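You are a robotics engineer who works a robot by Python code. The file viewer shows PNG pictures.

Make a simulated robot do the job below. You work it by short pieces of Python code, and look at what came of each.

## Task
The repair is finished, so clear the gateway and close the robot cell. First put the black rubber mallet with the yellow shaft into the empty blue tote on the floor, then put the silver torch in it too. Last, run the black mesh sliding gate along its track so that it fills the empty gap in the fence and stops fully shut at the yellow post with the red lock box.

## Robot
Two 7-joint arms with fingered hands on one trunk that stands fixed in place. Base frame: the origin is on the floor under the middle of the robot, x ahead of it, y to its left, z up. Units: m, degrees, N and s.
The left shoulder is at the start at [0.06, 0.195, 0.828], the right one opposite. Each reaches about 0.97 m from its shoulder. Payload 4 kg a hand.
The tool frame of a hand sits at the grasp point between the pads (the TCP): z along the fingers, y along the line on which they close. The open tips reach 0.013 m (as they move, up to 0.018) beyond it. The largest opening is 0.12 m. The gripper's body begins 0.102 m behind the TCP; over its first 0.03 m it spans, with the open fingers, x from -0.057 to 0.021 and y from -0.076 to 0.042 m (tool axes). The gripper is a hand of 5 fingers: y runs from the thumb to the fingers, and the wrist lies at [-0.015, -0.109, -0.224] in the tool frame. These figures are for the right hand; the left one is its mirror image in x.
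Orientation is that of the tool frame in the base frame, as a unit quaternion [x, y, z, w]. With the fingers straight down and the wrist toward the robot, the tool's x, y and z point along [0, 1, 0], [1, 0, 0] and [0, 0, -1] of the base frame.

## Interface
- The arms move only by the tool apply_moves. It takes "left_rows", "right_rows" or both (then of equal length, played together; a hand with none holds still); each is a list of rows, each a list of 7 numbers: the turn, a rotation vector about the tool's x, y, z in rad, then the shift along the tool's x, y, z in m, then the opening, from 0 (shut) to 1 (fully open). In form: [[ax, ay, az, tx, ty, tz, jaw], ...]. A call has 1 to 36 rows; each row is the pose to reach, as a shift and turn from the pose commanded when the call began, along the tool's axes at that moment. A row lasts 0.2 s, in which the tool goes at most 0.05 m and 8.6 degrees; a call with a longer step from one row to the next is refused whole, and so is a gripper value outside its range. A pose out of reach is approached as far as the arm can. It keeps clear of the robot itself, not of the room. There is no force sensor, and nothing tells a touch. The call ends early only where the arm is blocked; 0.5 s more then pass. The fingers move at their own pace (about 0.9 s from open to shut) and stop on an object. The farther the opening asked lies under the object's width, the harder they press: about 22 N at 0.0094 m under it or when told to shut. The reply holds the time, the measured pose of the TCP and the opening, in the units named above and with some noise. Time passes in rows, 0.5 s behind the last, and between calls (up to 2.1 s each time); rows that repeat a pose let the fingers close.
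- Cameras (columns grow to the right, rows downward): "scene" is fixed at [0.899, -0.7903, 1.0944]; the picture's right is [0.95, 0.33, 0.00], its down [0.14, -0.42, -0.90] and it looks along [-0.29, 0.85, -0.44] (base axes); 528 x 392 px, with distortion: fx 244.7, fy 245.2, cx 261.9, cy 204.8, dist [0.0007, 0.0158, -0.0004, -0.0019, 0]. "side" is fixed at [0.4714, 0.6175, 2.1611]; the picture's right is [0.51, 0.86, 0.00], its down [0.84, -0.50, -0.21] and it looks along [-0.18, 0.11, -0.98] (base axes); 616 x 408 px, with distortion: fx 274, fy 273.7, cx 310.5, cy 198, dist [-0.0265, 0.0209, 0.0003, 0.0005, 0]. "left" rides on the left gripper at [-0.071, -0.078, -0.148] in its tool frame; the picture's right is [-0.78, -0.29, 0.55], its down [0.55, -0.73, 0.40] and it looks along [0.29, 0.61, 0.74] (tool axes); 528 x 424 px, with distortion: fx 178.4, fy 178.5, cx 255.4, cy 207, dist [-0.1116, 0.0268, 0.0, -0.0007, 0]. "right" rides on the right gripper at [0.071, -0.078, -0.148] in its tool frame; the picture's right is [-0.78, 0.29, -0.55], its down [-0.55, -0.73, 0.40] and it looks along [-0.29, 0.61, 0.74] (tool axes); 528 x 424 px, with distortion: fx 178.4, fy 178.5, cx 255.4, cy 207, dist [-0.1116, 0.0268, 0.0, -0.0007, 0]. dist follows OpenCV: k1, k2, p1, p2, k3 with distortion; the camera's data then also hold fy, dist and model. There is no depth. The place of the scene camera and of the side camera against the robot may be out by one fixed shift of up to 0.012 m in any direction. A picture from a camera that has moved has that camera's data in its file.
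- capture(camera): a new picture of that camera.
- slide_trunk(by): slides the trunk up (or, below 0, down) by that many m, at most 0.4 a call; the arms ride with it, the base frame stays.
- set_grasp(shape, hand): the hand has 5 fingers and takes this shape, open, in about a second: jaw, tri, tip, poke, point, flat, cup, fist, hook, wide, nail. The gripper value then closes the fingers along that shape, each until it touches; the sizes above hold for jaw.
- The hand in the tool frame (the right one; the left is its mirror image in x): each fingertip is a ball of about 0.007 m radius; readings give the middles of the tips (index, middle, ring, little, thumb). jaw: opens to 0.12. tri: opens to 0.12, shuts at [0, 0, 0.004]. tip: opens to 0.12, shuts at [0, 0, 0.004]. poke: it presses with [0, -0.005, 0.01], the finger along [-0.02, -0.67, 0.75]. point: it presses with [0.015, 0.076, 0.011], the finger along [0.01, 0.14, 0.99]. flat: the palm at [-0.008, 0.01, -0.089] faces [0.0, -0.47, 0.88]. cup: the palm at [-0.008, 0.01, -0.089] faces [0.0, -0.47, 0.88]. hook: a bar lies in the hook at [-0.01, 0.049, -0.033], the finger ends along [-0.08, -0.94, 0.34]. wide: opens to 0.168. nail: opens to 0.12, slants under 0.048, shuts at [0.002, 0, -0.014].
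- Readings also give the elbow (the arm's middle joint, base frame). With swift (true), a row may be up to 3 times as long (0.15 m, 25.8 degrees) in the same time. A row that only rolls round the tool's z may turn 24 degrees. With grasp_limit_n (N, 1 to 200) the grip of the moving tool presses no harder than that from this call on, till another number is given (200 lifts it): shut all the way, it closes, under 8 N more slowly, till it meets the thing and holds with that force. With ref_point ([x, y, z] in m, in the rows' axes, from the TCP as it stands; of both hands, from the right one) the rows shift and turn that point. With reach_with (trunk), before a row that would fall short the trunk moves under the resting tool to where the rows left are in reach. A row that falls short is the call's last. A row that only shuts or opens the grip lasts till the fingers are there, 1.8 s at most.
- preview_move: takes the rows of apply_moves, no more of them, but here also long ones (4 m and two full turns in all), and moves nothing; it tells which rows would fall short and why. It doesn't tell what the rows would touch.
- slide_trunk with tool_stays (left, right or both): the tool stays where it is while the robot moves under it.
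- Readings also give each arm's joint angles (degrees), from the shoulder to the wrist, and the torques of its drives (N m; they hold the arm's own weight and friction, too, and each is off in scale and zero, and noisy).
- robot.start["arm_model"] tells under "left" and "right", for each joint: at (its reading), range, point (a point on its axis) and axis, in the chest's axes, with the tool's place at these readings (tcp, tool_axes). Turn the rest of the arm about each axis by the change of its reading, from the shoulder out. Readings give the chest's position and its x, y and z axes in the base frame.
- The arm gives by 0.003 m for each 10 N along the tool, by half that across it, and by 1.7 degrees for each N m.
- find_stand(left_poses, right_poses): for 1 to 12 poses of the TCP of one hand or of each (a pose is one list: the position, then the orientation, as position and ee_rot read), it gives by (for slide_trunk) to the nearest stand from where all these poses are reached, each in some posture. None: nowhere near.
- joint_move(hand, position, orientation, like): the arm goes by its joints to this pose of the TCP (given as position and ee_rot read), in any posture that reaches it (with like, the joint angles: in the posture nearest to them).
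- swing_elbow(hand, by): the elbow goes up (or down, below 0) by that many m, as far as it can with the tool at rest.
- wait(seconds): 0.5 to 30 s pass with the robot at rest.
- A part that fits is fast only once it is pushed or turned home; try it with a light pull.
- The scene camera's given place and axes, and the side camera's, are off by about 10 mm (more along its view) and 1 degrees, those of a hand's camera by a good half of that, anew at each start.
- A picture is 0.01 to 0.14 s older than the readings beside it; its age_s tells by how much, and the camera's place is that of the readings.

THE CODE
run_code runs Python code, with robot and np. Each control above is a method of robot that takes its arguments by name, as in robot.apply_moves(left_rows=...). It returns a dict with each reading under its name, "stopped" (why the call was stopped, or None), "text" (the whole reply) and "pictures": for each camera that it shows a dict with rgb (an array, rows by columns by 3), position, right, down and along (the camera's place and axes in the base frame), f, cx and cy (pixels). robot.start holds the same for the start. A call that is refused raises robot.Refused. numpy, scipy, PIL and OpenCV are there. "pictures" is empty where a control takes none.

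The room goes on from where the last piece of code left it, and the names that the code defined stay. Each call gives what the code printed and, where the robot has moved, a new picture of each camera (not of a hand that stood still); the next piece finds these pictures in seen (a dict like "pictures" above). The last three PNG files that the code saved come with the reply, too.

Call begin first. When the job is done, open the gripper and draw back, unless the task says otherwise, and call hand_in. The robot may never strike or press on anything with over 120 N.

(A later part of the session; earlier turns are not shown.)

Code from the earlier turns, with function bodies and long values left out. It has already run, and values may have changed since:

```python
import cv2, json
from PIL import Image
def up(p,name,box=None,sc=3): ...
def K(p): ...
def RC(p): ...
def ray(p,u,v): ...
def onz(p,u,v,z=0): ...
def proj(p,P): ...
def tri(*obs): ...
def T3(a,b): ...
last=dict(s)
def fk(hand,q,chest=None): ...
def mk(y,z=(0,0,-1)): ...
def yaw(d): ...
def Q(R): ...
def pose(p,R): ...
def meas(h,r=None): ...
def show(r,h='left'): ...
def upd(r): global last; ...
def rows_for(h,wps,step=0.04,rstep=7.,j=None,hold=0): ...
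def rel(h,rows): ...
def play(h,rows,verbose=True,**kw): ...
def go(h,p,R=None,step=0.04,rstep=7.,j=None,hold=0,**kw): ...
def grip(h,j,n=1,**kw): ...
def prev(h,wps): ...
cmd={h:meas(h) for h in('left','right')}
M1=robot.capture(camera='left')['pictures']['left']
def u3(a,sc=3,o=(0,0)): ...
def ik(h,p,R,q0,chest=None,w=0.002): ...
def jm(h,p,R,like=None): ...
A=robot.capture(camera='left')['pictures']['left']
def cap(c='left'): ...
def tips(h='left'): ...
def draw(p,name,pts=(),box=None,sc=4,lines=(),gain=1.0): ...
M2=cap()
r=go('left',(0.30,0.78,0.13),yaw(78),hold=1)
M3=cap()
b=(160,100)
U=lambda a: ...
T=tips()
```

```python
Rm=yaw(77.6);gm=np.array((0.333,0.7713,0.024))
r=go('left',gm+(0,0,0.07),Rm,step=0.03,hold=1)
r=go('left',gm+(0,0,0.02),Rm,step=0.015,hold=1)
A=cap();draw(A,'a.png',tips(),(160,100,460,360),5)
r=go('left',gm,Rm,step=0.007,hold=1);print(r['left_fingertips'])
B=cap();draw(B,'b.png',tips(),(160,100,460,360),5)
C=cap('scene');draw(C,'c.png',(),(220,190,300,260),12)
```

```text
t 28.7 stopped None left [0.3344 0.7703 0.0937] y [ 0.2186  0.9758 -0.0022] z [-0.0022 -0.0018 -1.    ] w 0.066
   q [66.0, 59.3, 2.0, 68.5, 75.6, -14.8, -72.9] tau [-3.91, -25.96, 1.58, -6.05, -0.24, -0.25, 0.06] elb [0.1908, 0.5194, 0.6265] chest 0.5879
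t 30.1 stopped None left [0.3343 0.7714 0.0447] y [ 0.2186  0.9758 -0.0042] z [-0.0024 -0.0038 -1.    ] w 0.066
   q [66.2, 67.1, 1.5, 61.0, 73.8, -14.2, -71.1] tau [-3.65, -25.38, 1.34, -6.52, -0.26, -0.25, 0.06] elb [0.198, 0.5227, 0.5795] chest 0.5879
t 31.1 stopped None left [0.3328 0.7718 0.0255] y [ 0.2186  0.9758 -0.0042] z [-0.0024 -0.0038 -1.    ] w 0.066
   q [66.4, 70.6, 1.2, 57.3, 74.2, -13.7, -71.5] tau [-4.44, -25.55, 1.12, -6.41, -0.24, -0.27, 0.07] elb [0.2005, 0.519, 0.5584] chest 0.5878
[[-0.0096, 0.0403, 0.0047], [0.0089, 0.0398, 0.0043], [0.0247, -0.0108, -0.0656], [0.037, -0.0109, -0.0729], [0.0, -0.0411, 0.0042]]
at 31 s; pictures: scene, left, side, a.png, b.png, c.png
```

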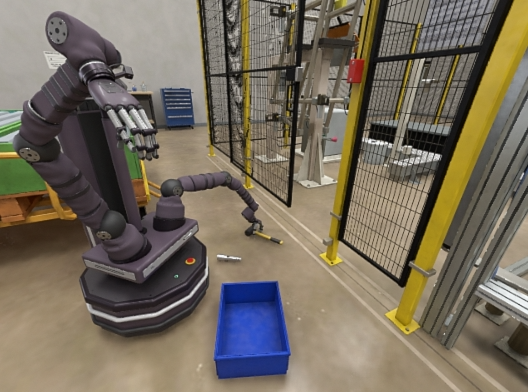

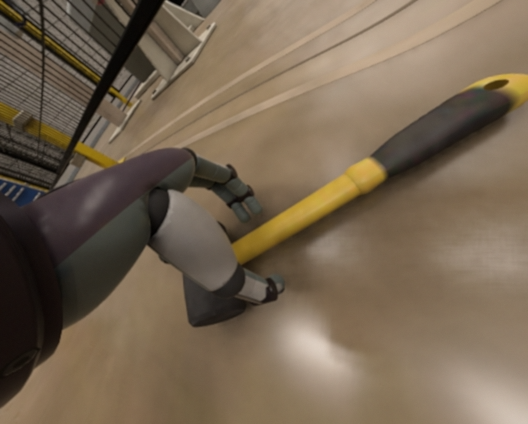

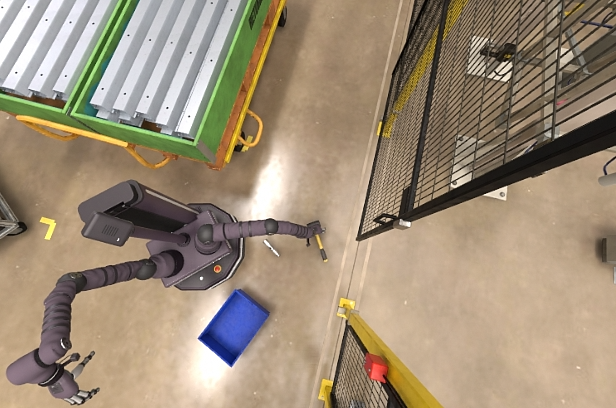

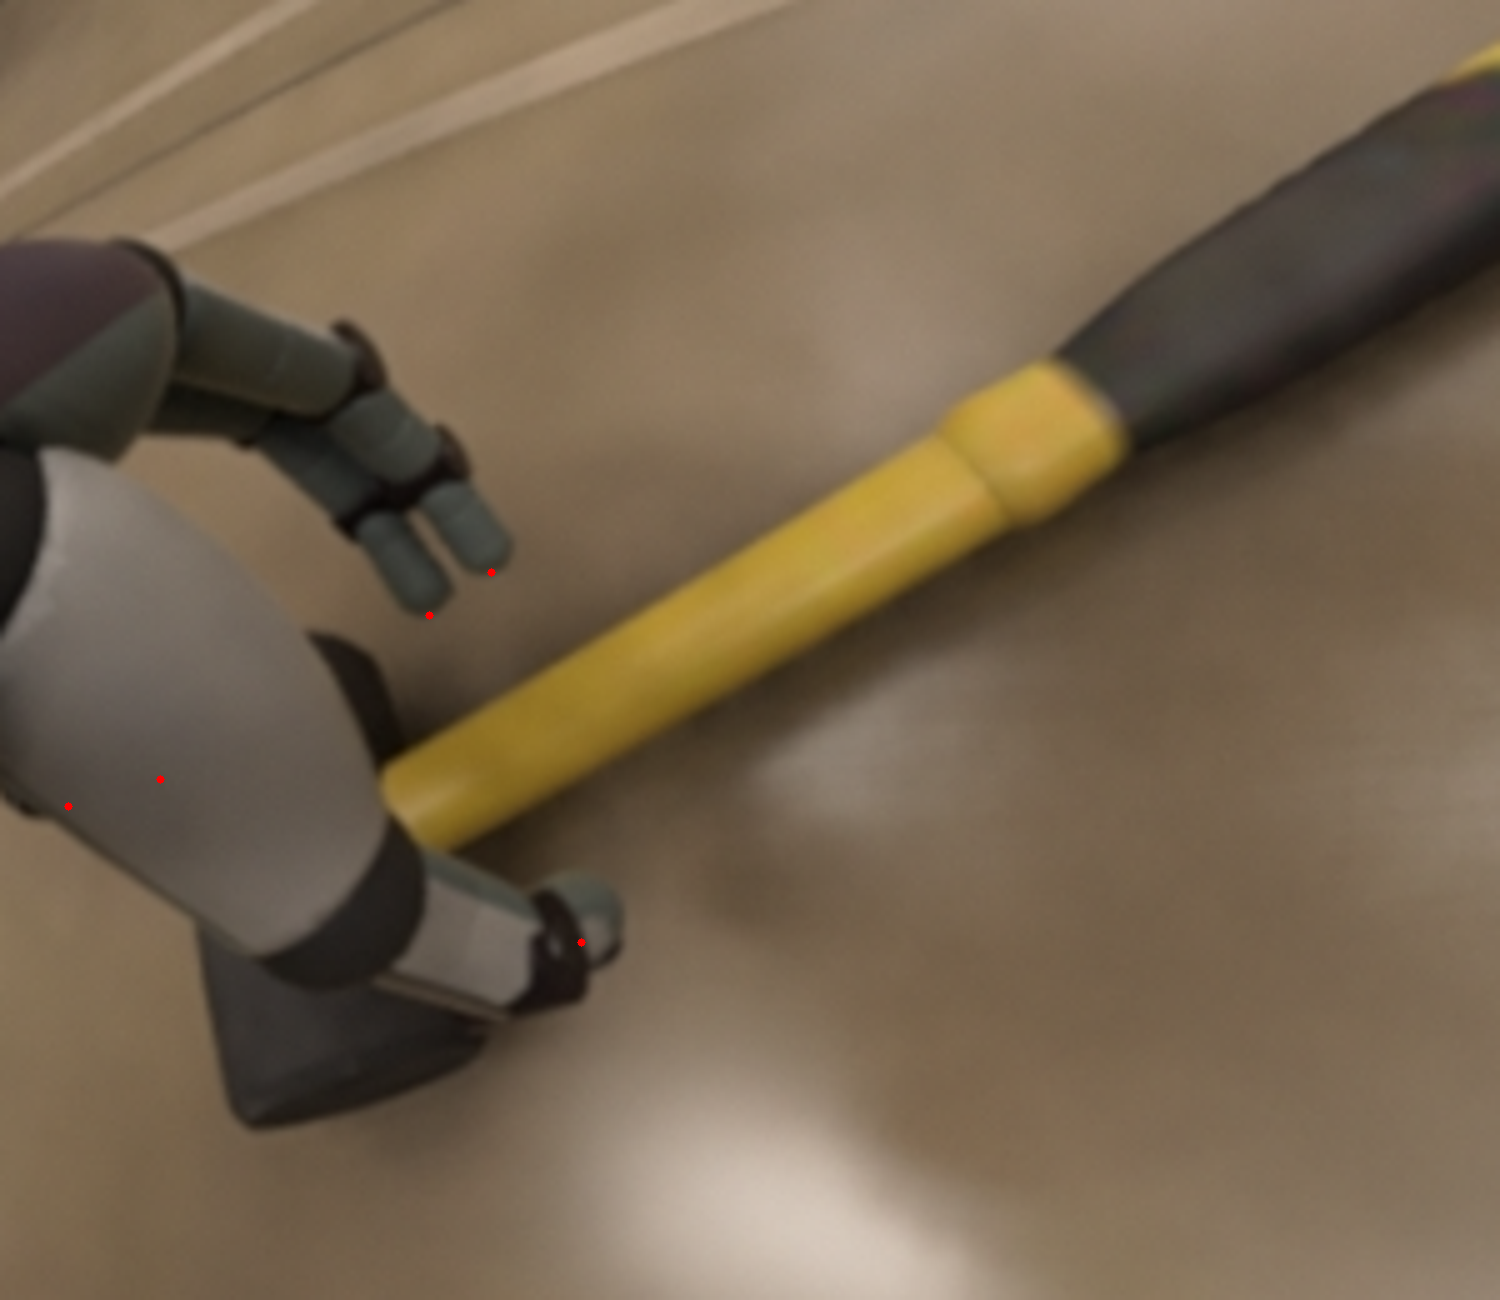

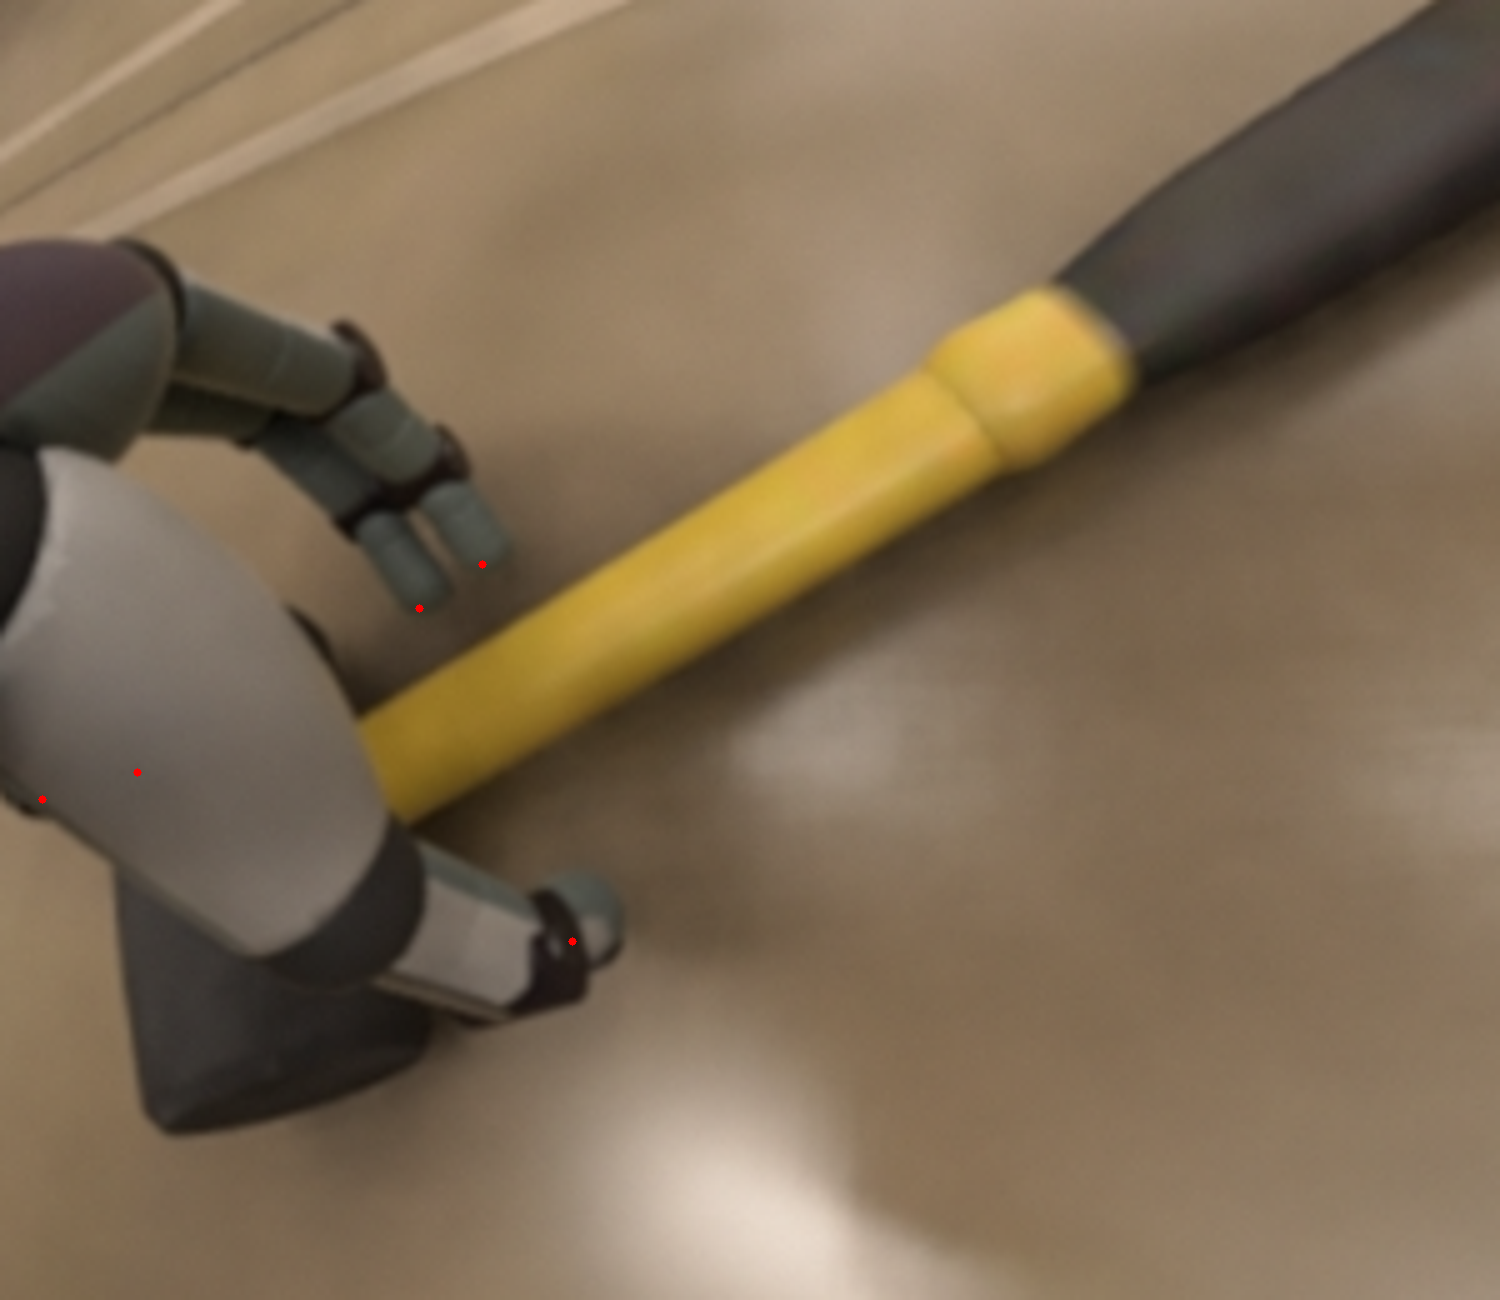

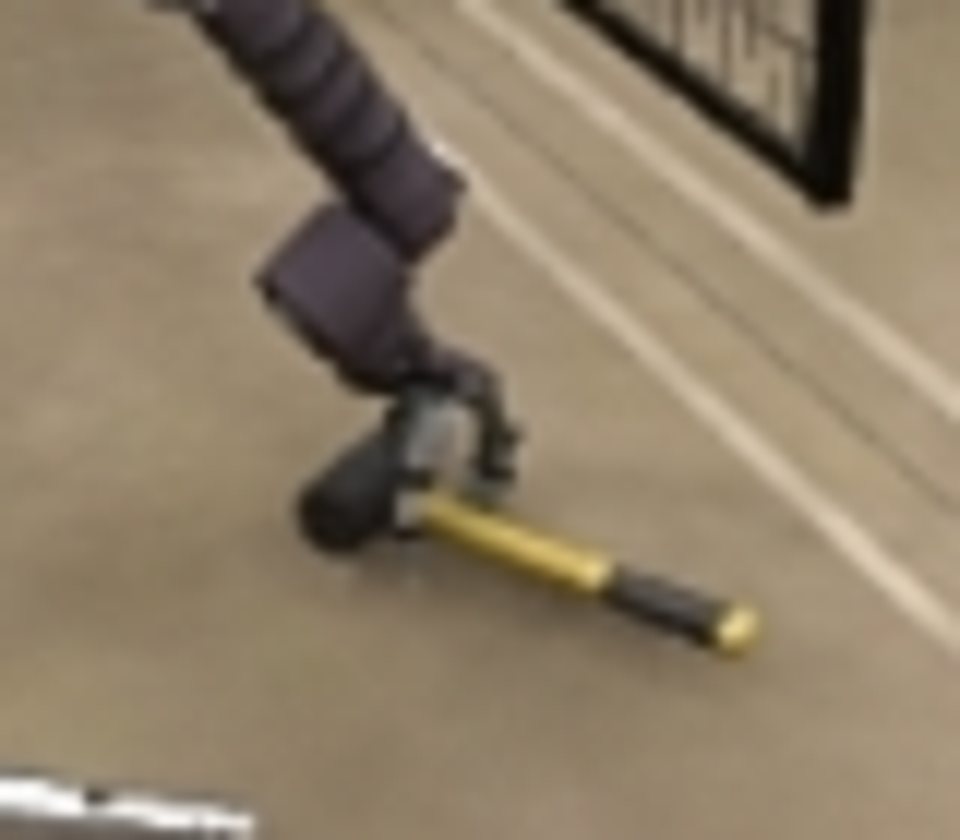

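```python
gm=gm+Rm[:,0]*0.004+(0,0,-0.001)
r=go('left',gm,Rm,step=0.003,hold=1)
r=grip('left',0.28)
r=grip('left',0.0,3);print(r['left_fingertips'])
A=cap();draw(A,'a.png',tips(),(160,100,460,360),4)
r=go('left',gm+(0,0,0.04),Rm,step=0.008,hold=2);print(r['left_fingertips'])
B=cap();draw(B,'b.png',tips(),(160,100,460,360),4)
C=cap('scene');draw(C,'c.png',(),(220,190,300,260),12)
```

```text
t 31.8 stopped None left [0.3285 0.7721 0.0239] y [ 0.2187  0.9758 -0.002 ] z [-0.0002 -0.002  -1.    ] w 0.066
   q [66.6, 70.6, 1.2, 57.5, 73.0, -13.6, -70.4] tau [-3.5, -26.06, 0.98, -6.06, -0.32, -0.12, 0.08] elb [0.1981, 0.5209, 0.5584] chest 0.5878
t 33.2 stopped None left [0.3285 0.7721 0.0239] y [ 0.2186  0.9758 -0.0022] z [-0.0022 -0.0018 -1.    ] w 0.034
   q [66.6, 70.6, 1.2, 57.5, 73.0, -13.6, -70.4] tau [-3.59, -25.73, 0.95, -6.29, -0.22, -0.19, 0.06] elb [0.1981, 0.5209, 0.5584] chest 0.5878
t 35.3 stopped None left [0.3284 0.7719 0.0222] y [ 0.2186  0.9758 -0.0042] z [-0.0024 -0.0038 -1.    ] w 0.0174
   q [66.6, 70.7, 1.2, 57.4, 73.1, -13.6, -70.5] tau [-4.59, -28.37, 1.3, -7.58, -0.27, -0.16, 0.11] elb [0.1952, 0.5199, 0.5559] chest 0.5878
[[-0.0082, 0.0145, 0.0037], [0.0079, 0.0141, 0.004], [0.0242, -0.0082, -0.0772], [0.0365, -0.008, -0.0823], [-0.0001, -0.0139, 0.0031]]
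t 37.3 stopped None left [0.3291 0.7729 0.063 ] y [ 0.2206  0.9754 -0.0022] z [-0.0022 -0.0018 -1.    ] w 0.0002
   q [66.7, 63.9, 2.4, 64.4, 72.7, -14.6, -70.7] tau [-3.03, -25.76, 1.05, -6.07, -0.36, -0.39, 0.06] elb [0.192, 0.5266, 0.5955] chest 0.5875
[[-0.0089, 0.0058, 0.0037], [0.011, -0.0019, 0.0021], [0.0236, -0.0082, -0.071], [0.0372, -0.0095, -0.0769], [-0.0003, 0.0037, 0.0019]]
at 37 s; pictures: scene, left, side, a.png, b.png, c.png
```

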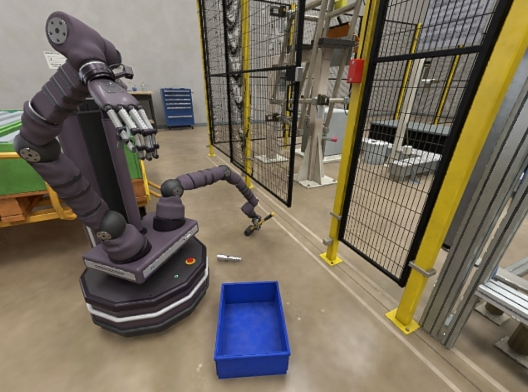

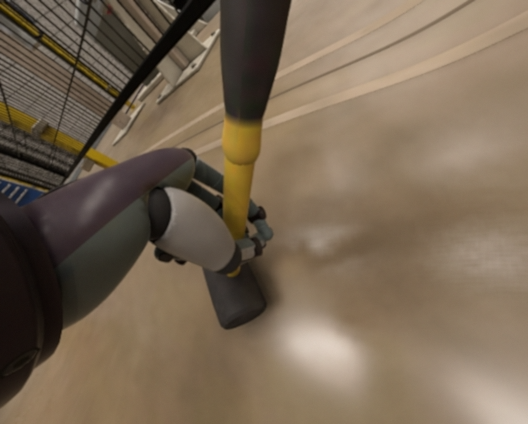

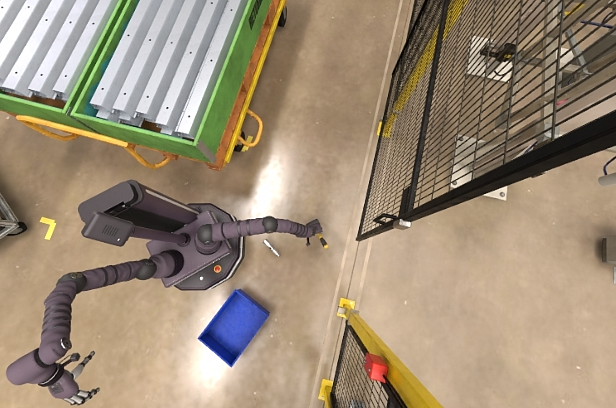

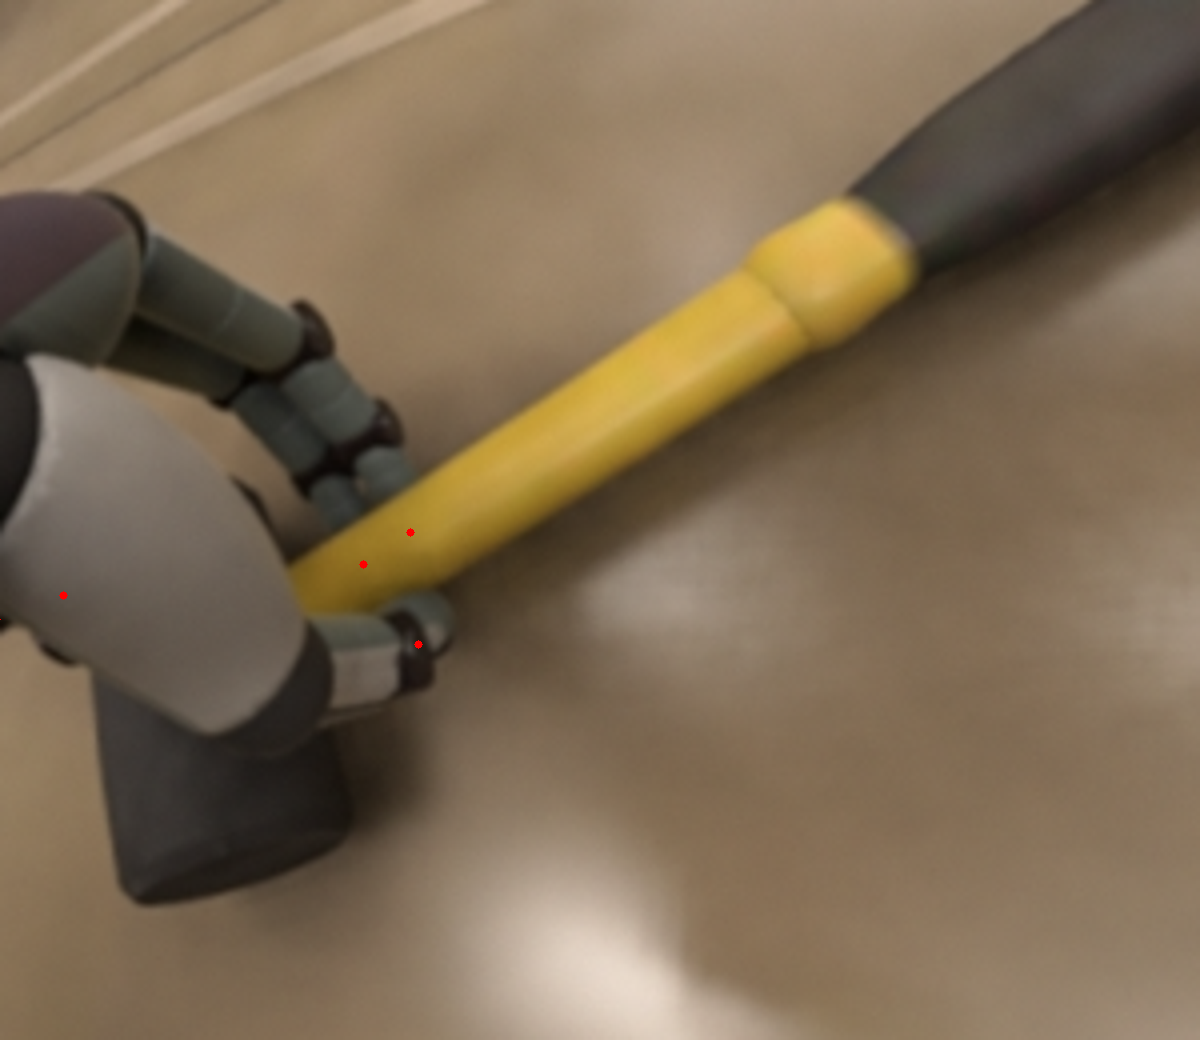

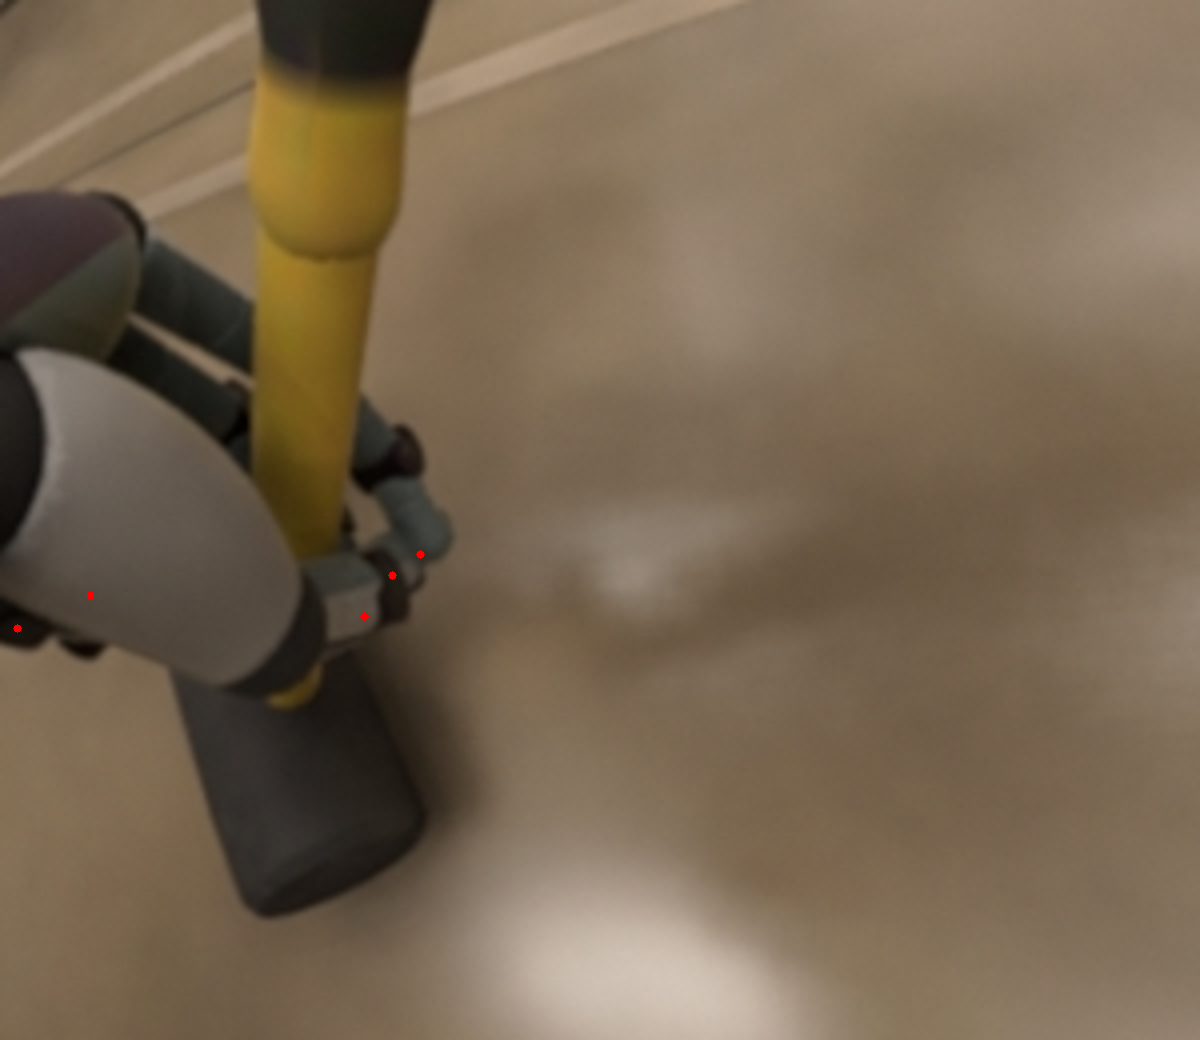

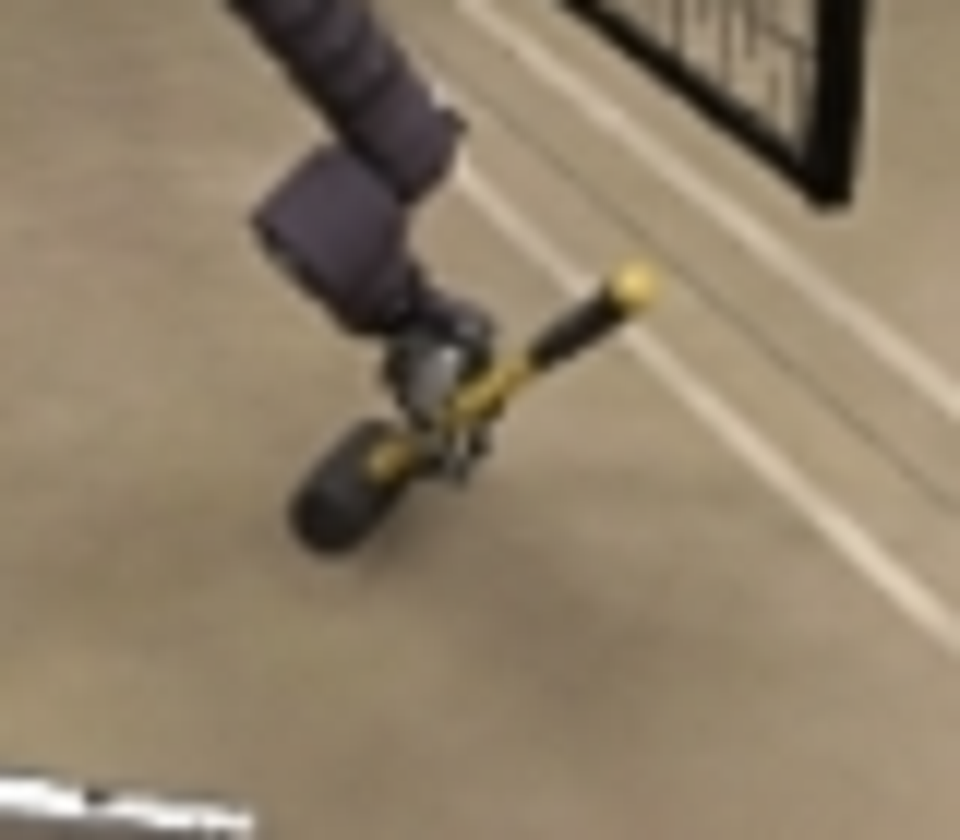

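```python
r=go('left',gm+(0,0,0.02),Rm,step=0.005,hold=1);print(r['left_fingertips'])
A=cap();draw(A,'a.png',tips(),(160,100,460,360),4)
r=go('left',gm+(0,0,-0.004),Rm,step=0.005,hold=1);print(r['left_fingertips'])
B=cap();draw(B,'b.png',tips(),(160,100,460,360),4)
C=cap('scene');draw(C,'c.png',(),(220,190,300,260),12)
```

```text
t 39.2 stopped None left [0.3311 0.7721 0.0425] y [ 0.2206  0.9754 -0.0022] z [-0.0022 -0.0018 -1.    ] w 0.0002
   q [66.7, 67.2, 2.2, 61.3, 71.8, -14.4, -69.8] tau [-2.81, -26.16, 0.68, -6.06, -0.21, -0.37, 0.11] elb [0.1916, 0.5207, 0.5783] chest 0.5875
[[-0.0095, 0.0039, 0.0038], [0.0115, -0.003, 0.0016], [0.0238, -0.005, -0.0791], [0.0395, -0.0075, -0.0843], [0.0011, 0.0071, 0.0002]]
t 41.0 stopped None left [0.33   0.7725 0.0185] y [ 0.2167  0.9762 -0.0004] z [-0.004   0.0004 -1.    ] w 0.0002
   q [66.8, 71.2, 1.6, 56.7, 73.7, -13.8, -71.5] tau [-2.42, -26.05, 0.18, -6.82, -0.26, -0.47, -0.06] elb [0.1984, 0.5177, 0.5519] chest 0.5875
[[-0.0097, 0.0028, 0.0035], [0.0091, -0.0071, 0.0002], [0.0238, -0.005, -0.0791], [0.0395, -0.0075, -0.0843], [-0.0016, 0.0083, -0.0004]]
at 41 s; pictures: scene, left, side, a.png, b.png, c.png
```

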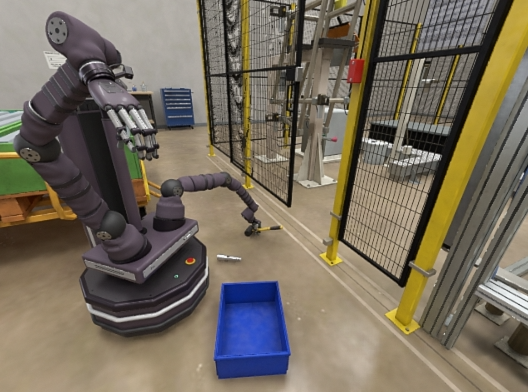

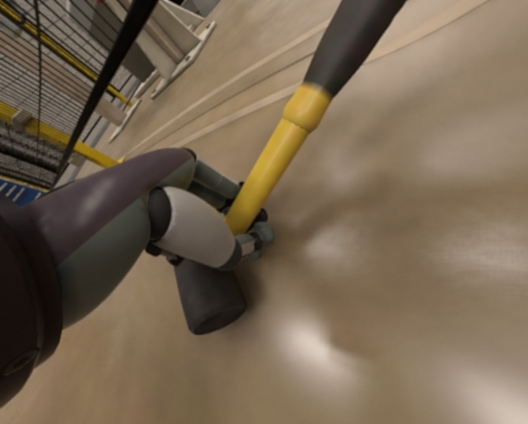

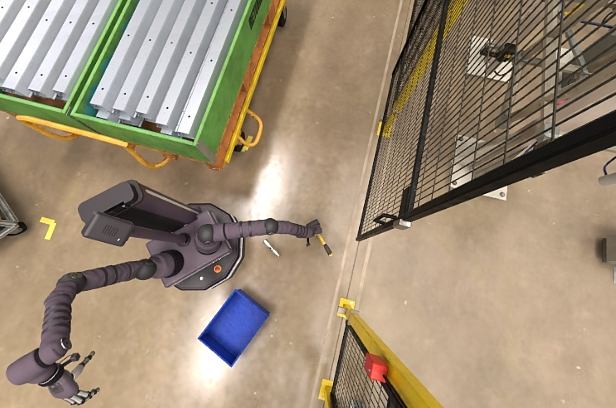

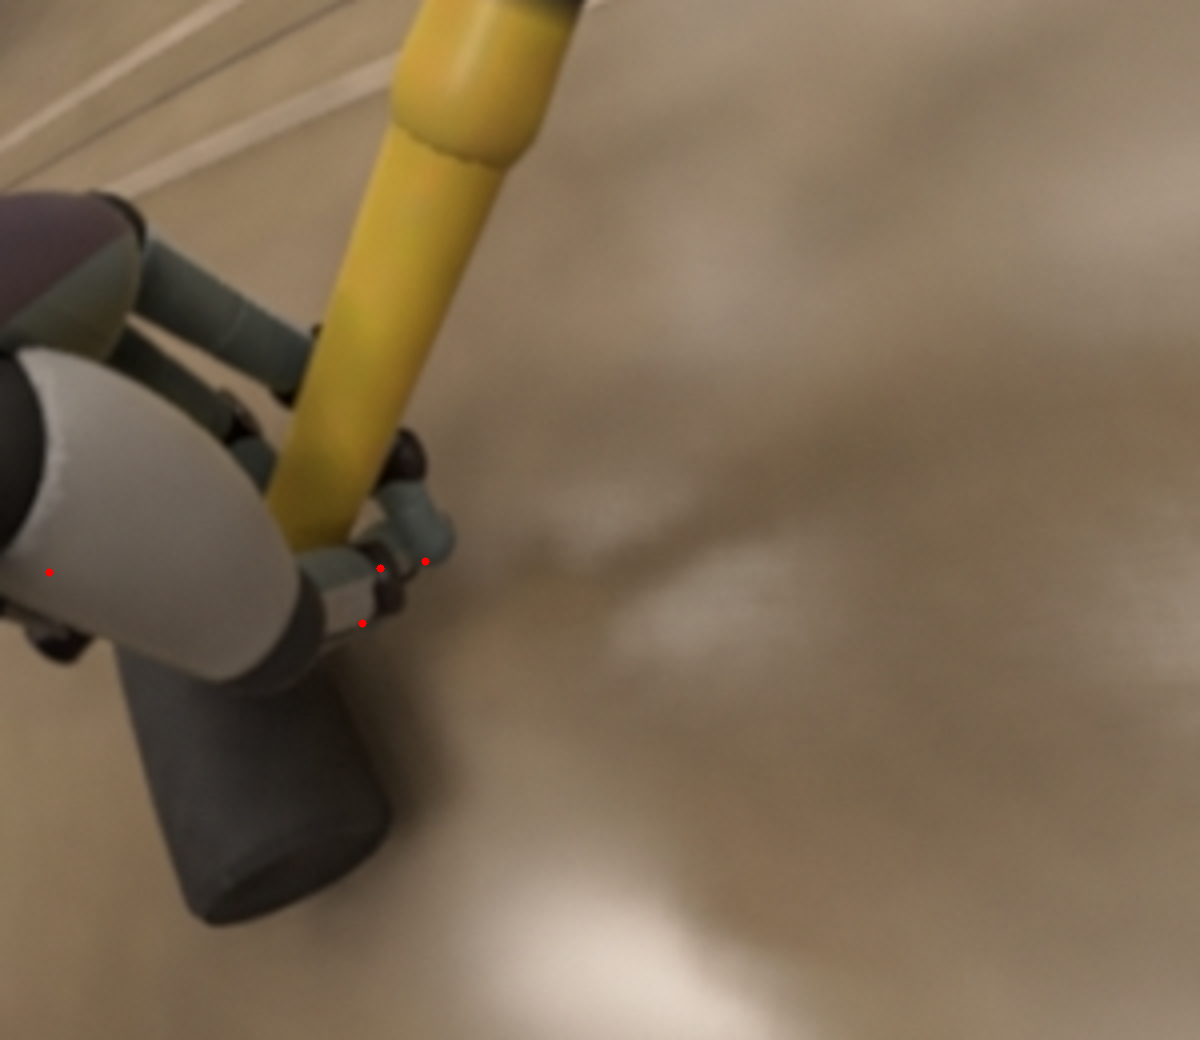

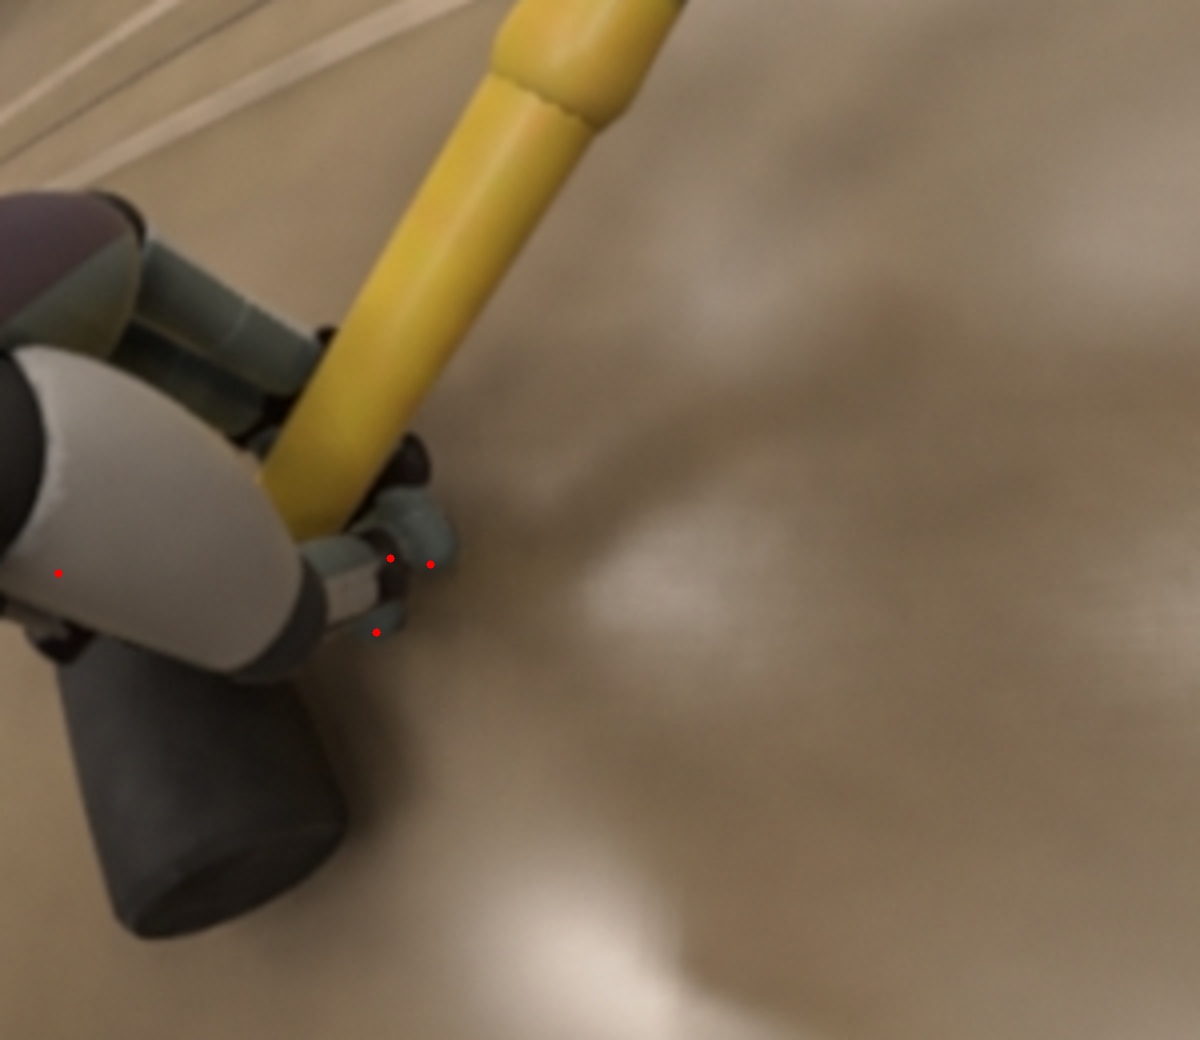

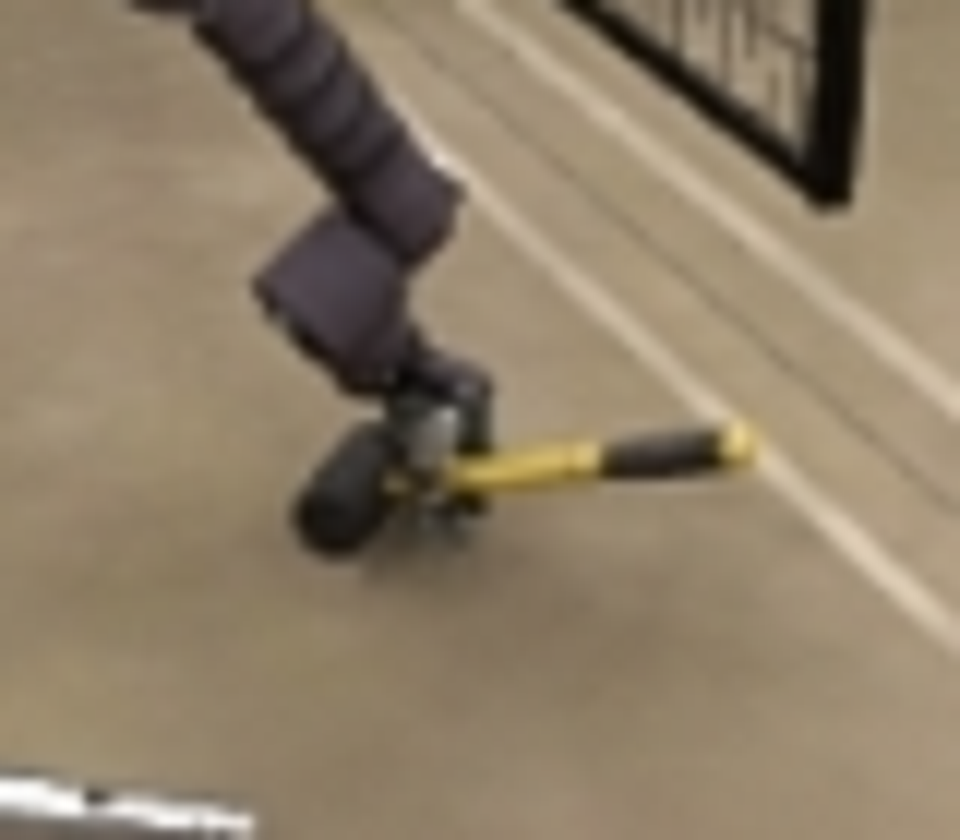

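```python
p,R=cmd['left']
r=play('left',[(p,R,j) for j in (0.04,0.08,0.11,0.14,0.17,0.2,0.23,0.26,0.3,0.36,0.45,0.55)]);print(r['left_fingertips'])
A=cap();draw(A,'a.png',tips(),(160,100,460,360),4)
r=go('left',p+(0,0,0.10),R,step=0.02,hold=1)
M4=cap();draw(M4,'b.png',tips(),(160,100,528,360),4)
C=cap('scene');draw(C,'c.png',(),(220,190,300,260),12)
```

```text
t 45.2 stopped None left [0.329  0.7732 0.0197] y [ 0.2167  0.9762 -0.0022] z [-0.0022 -0.0018 -1.    ] w 0.0662
   q [66.9, 71.1, 1.6, 56.8, 73.3, -13.6, -71.2] tau [-3.81, -25.7, 1.1, -6.21, -0.22, -0.18, 0.04] elb [0.1955, 0.5187, 0.5527] chest 0.5875
[[-0.0093, 0.0398, 0.0052], [0.0088, 0.0413, 0.0056], [0.0238, -0.0101, -0.0661], [0.0367, -0.0111, -0.0746], [0.0001, -0.04, 0.0038]]
t 46.8 stopped None left [0.3298 0.7732 0.119 ] y [ 0.2167  0.9762 -0.0022] z [-0.0022 -0.0018 -1.    ] w 0.0667
   q [66.0, 55.9, 1.5, 71.4, 77.0, -14.3, -73.9] tau [-3.51, -25.8, 1.28, -5.98, -0.1, -0.05, 0.02] elb [0.189, 0.5221, 0.6502] chest 0.5895
at 47 s; pictures: scene, left, side, a.png, b.png, c.png
```

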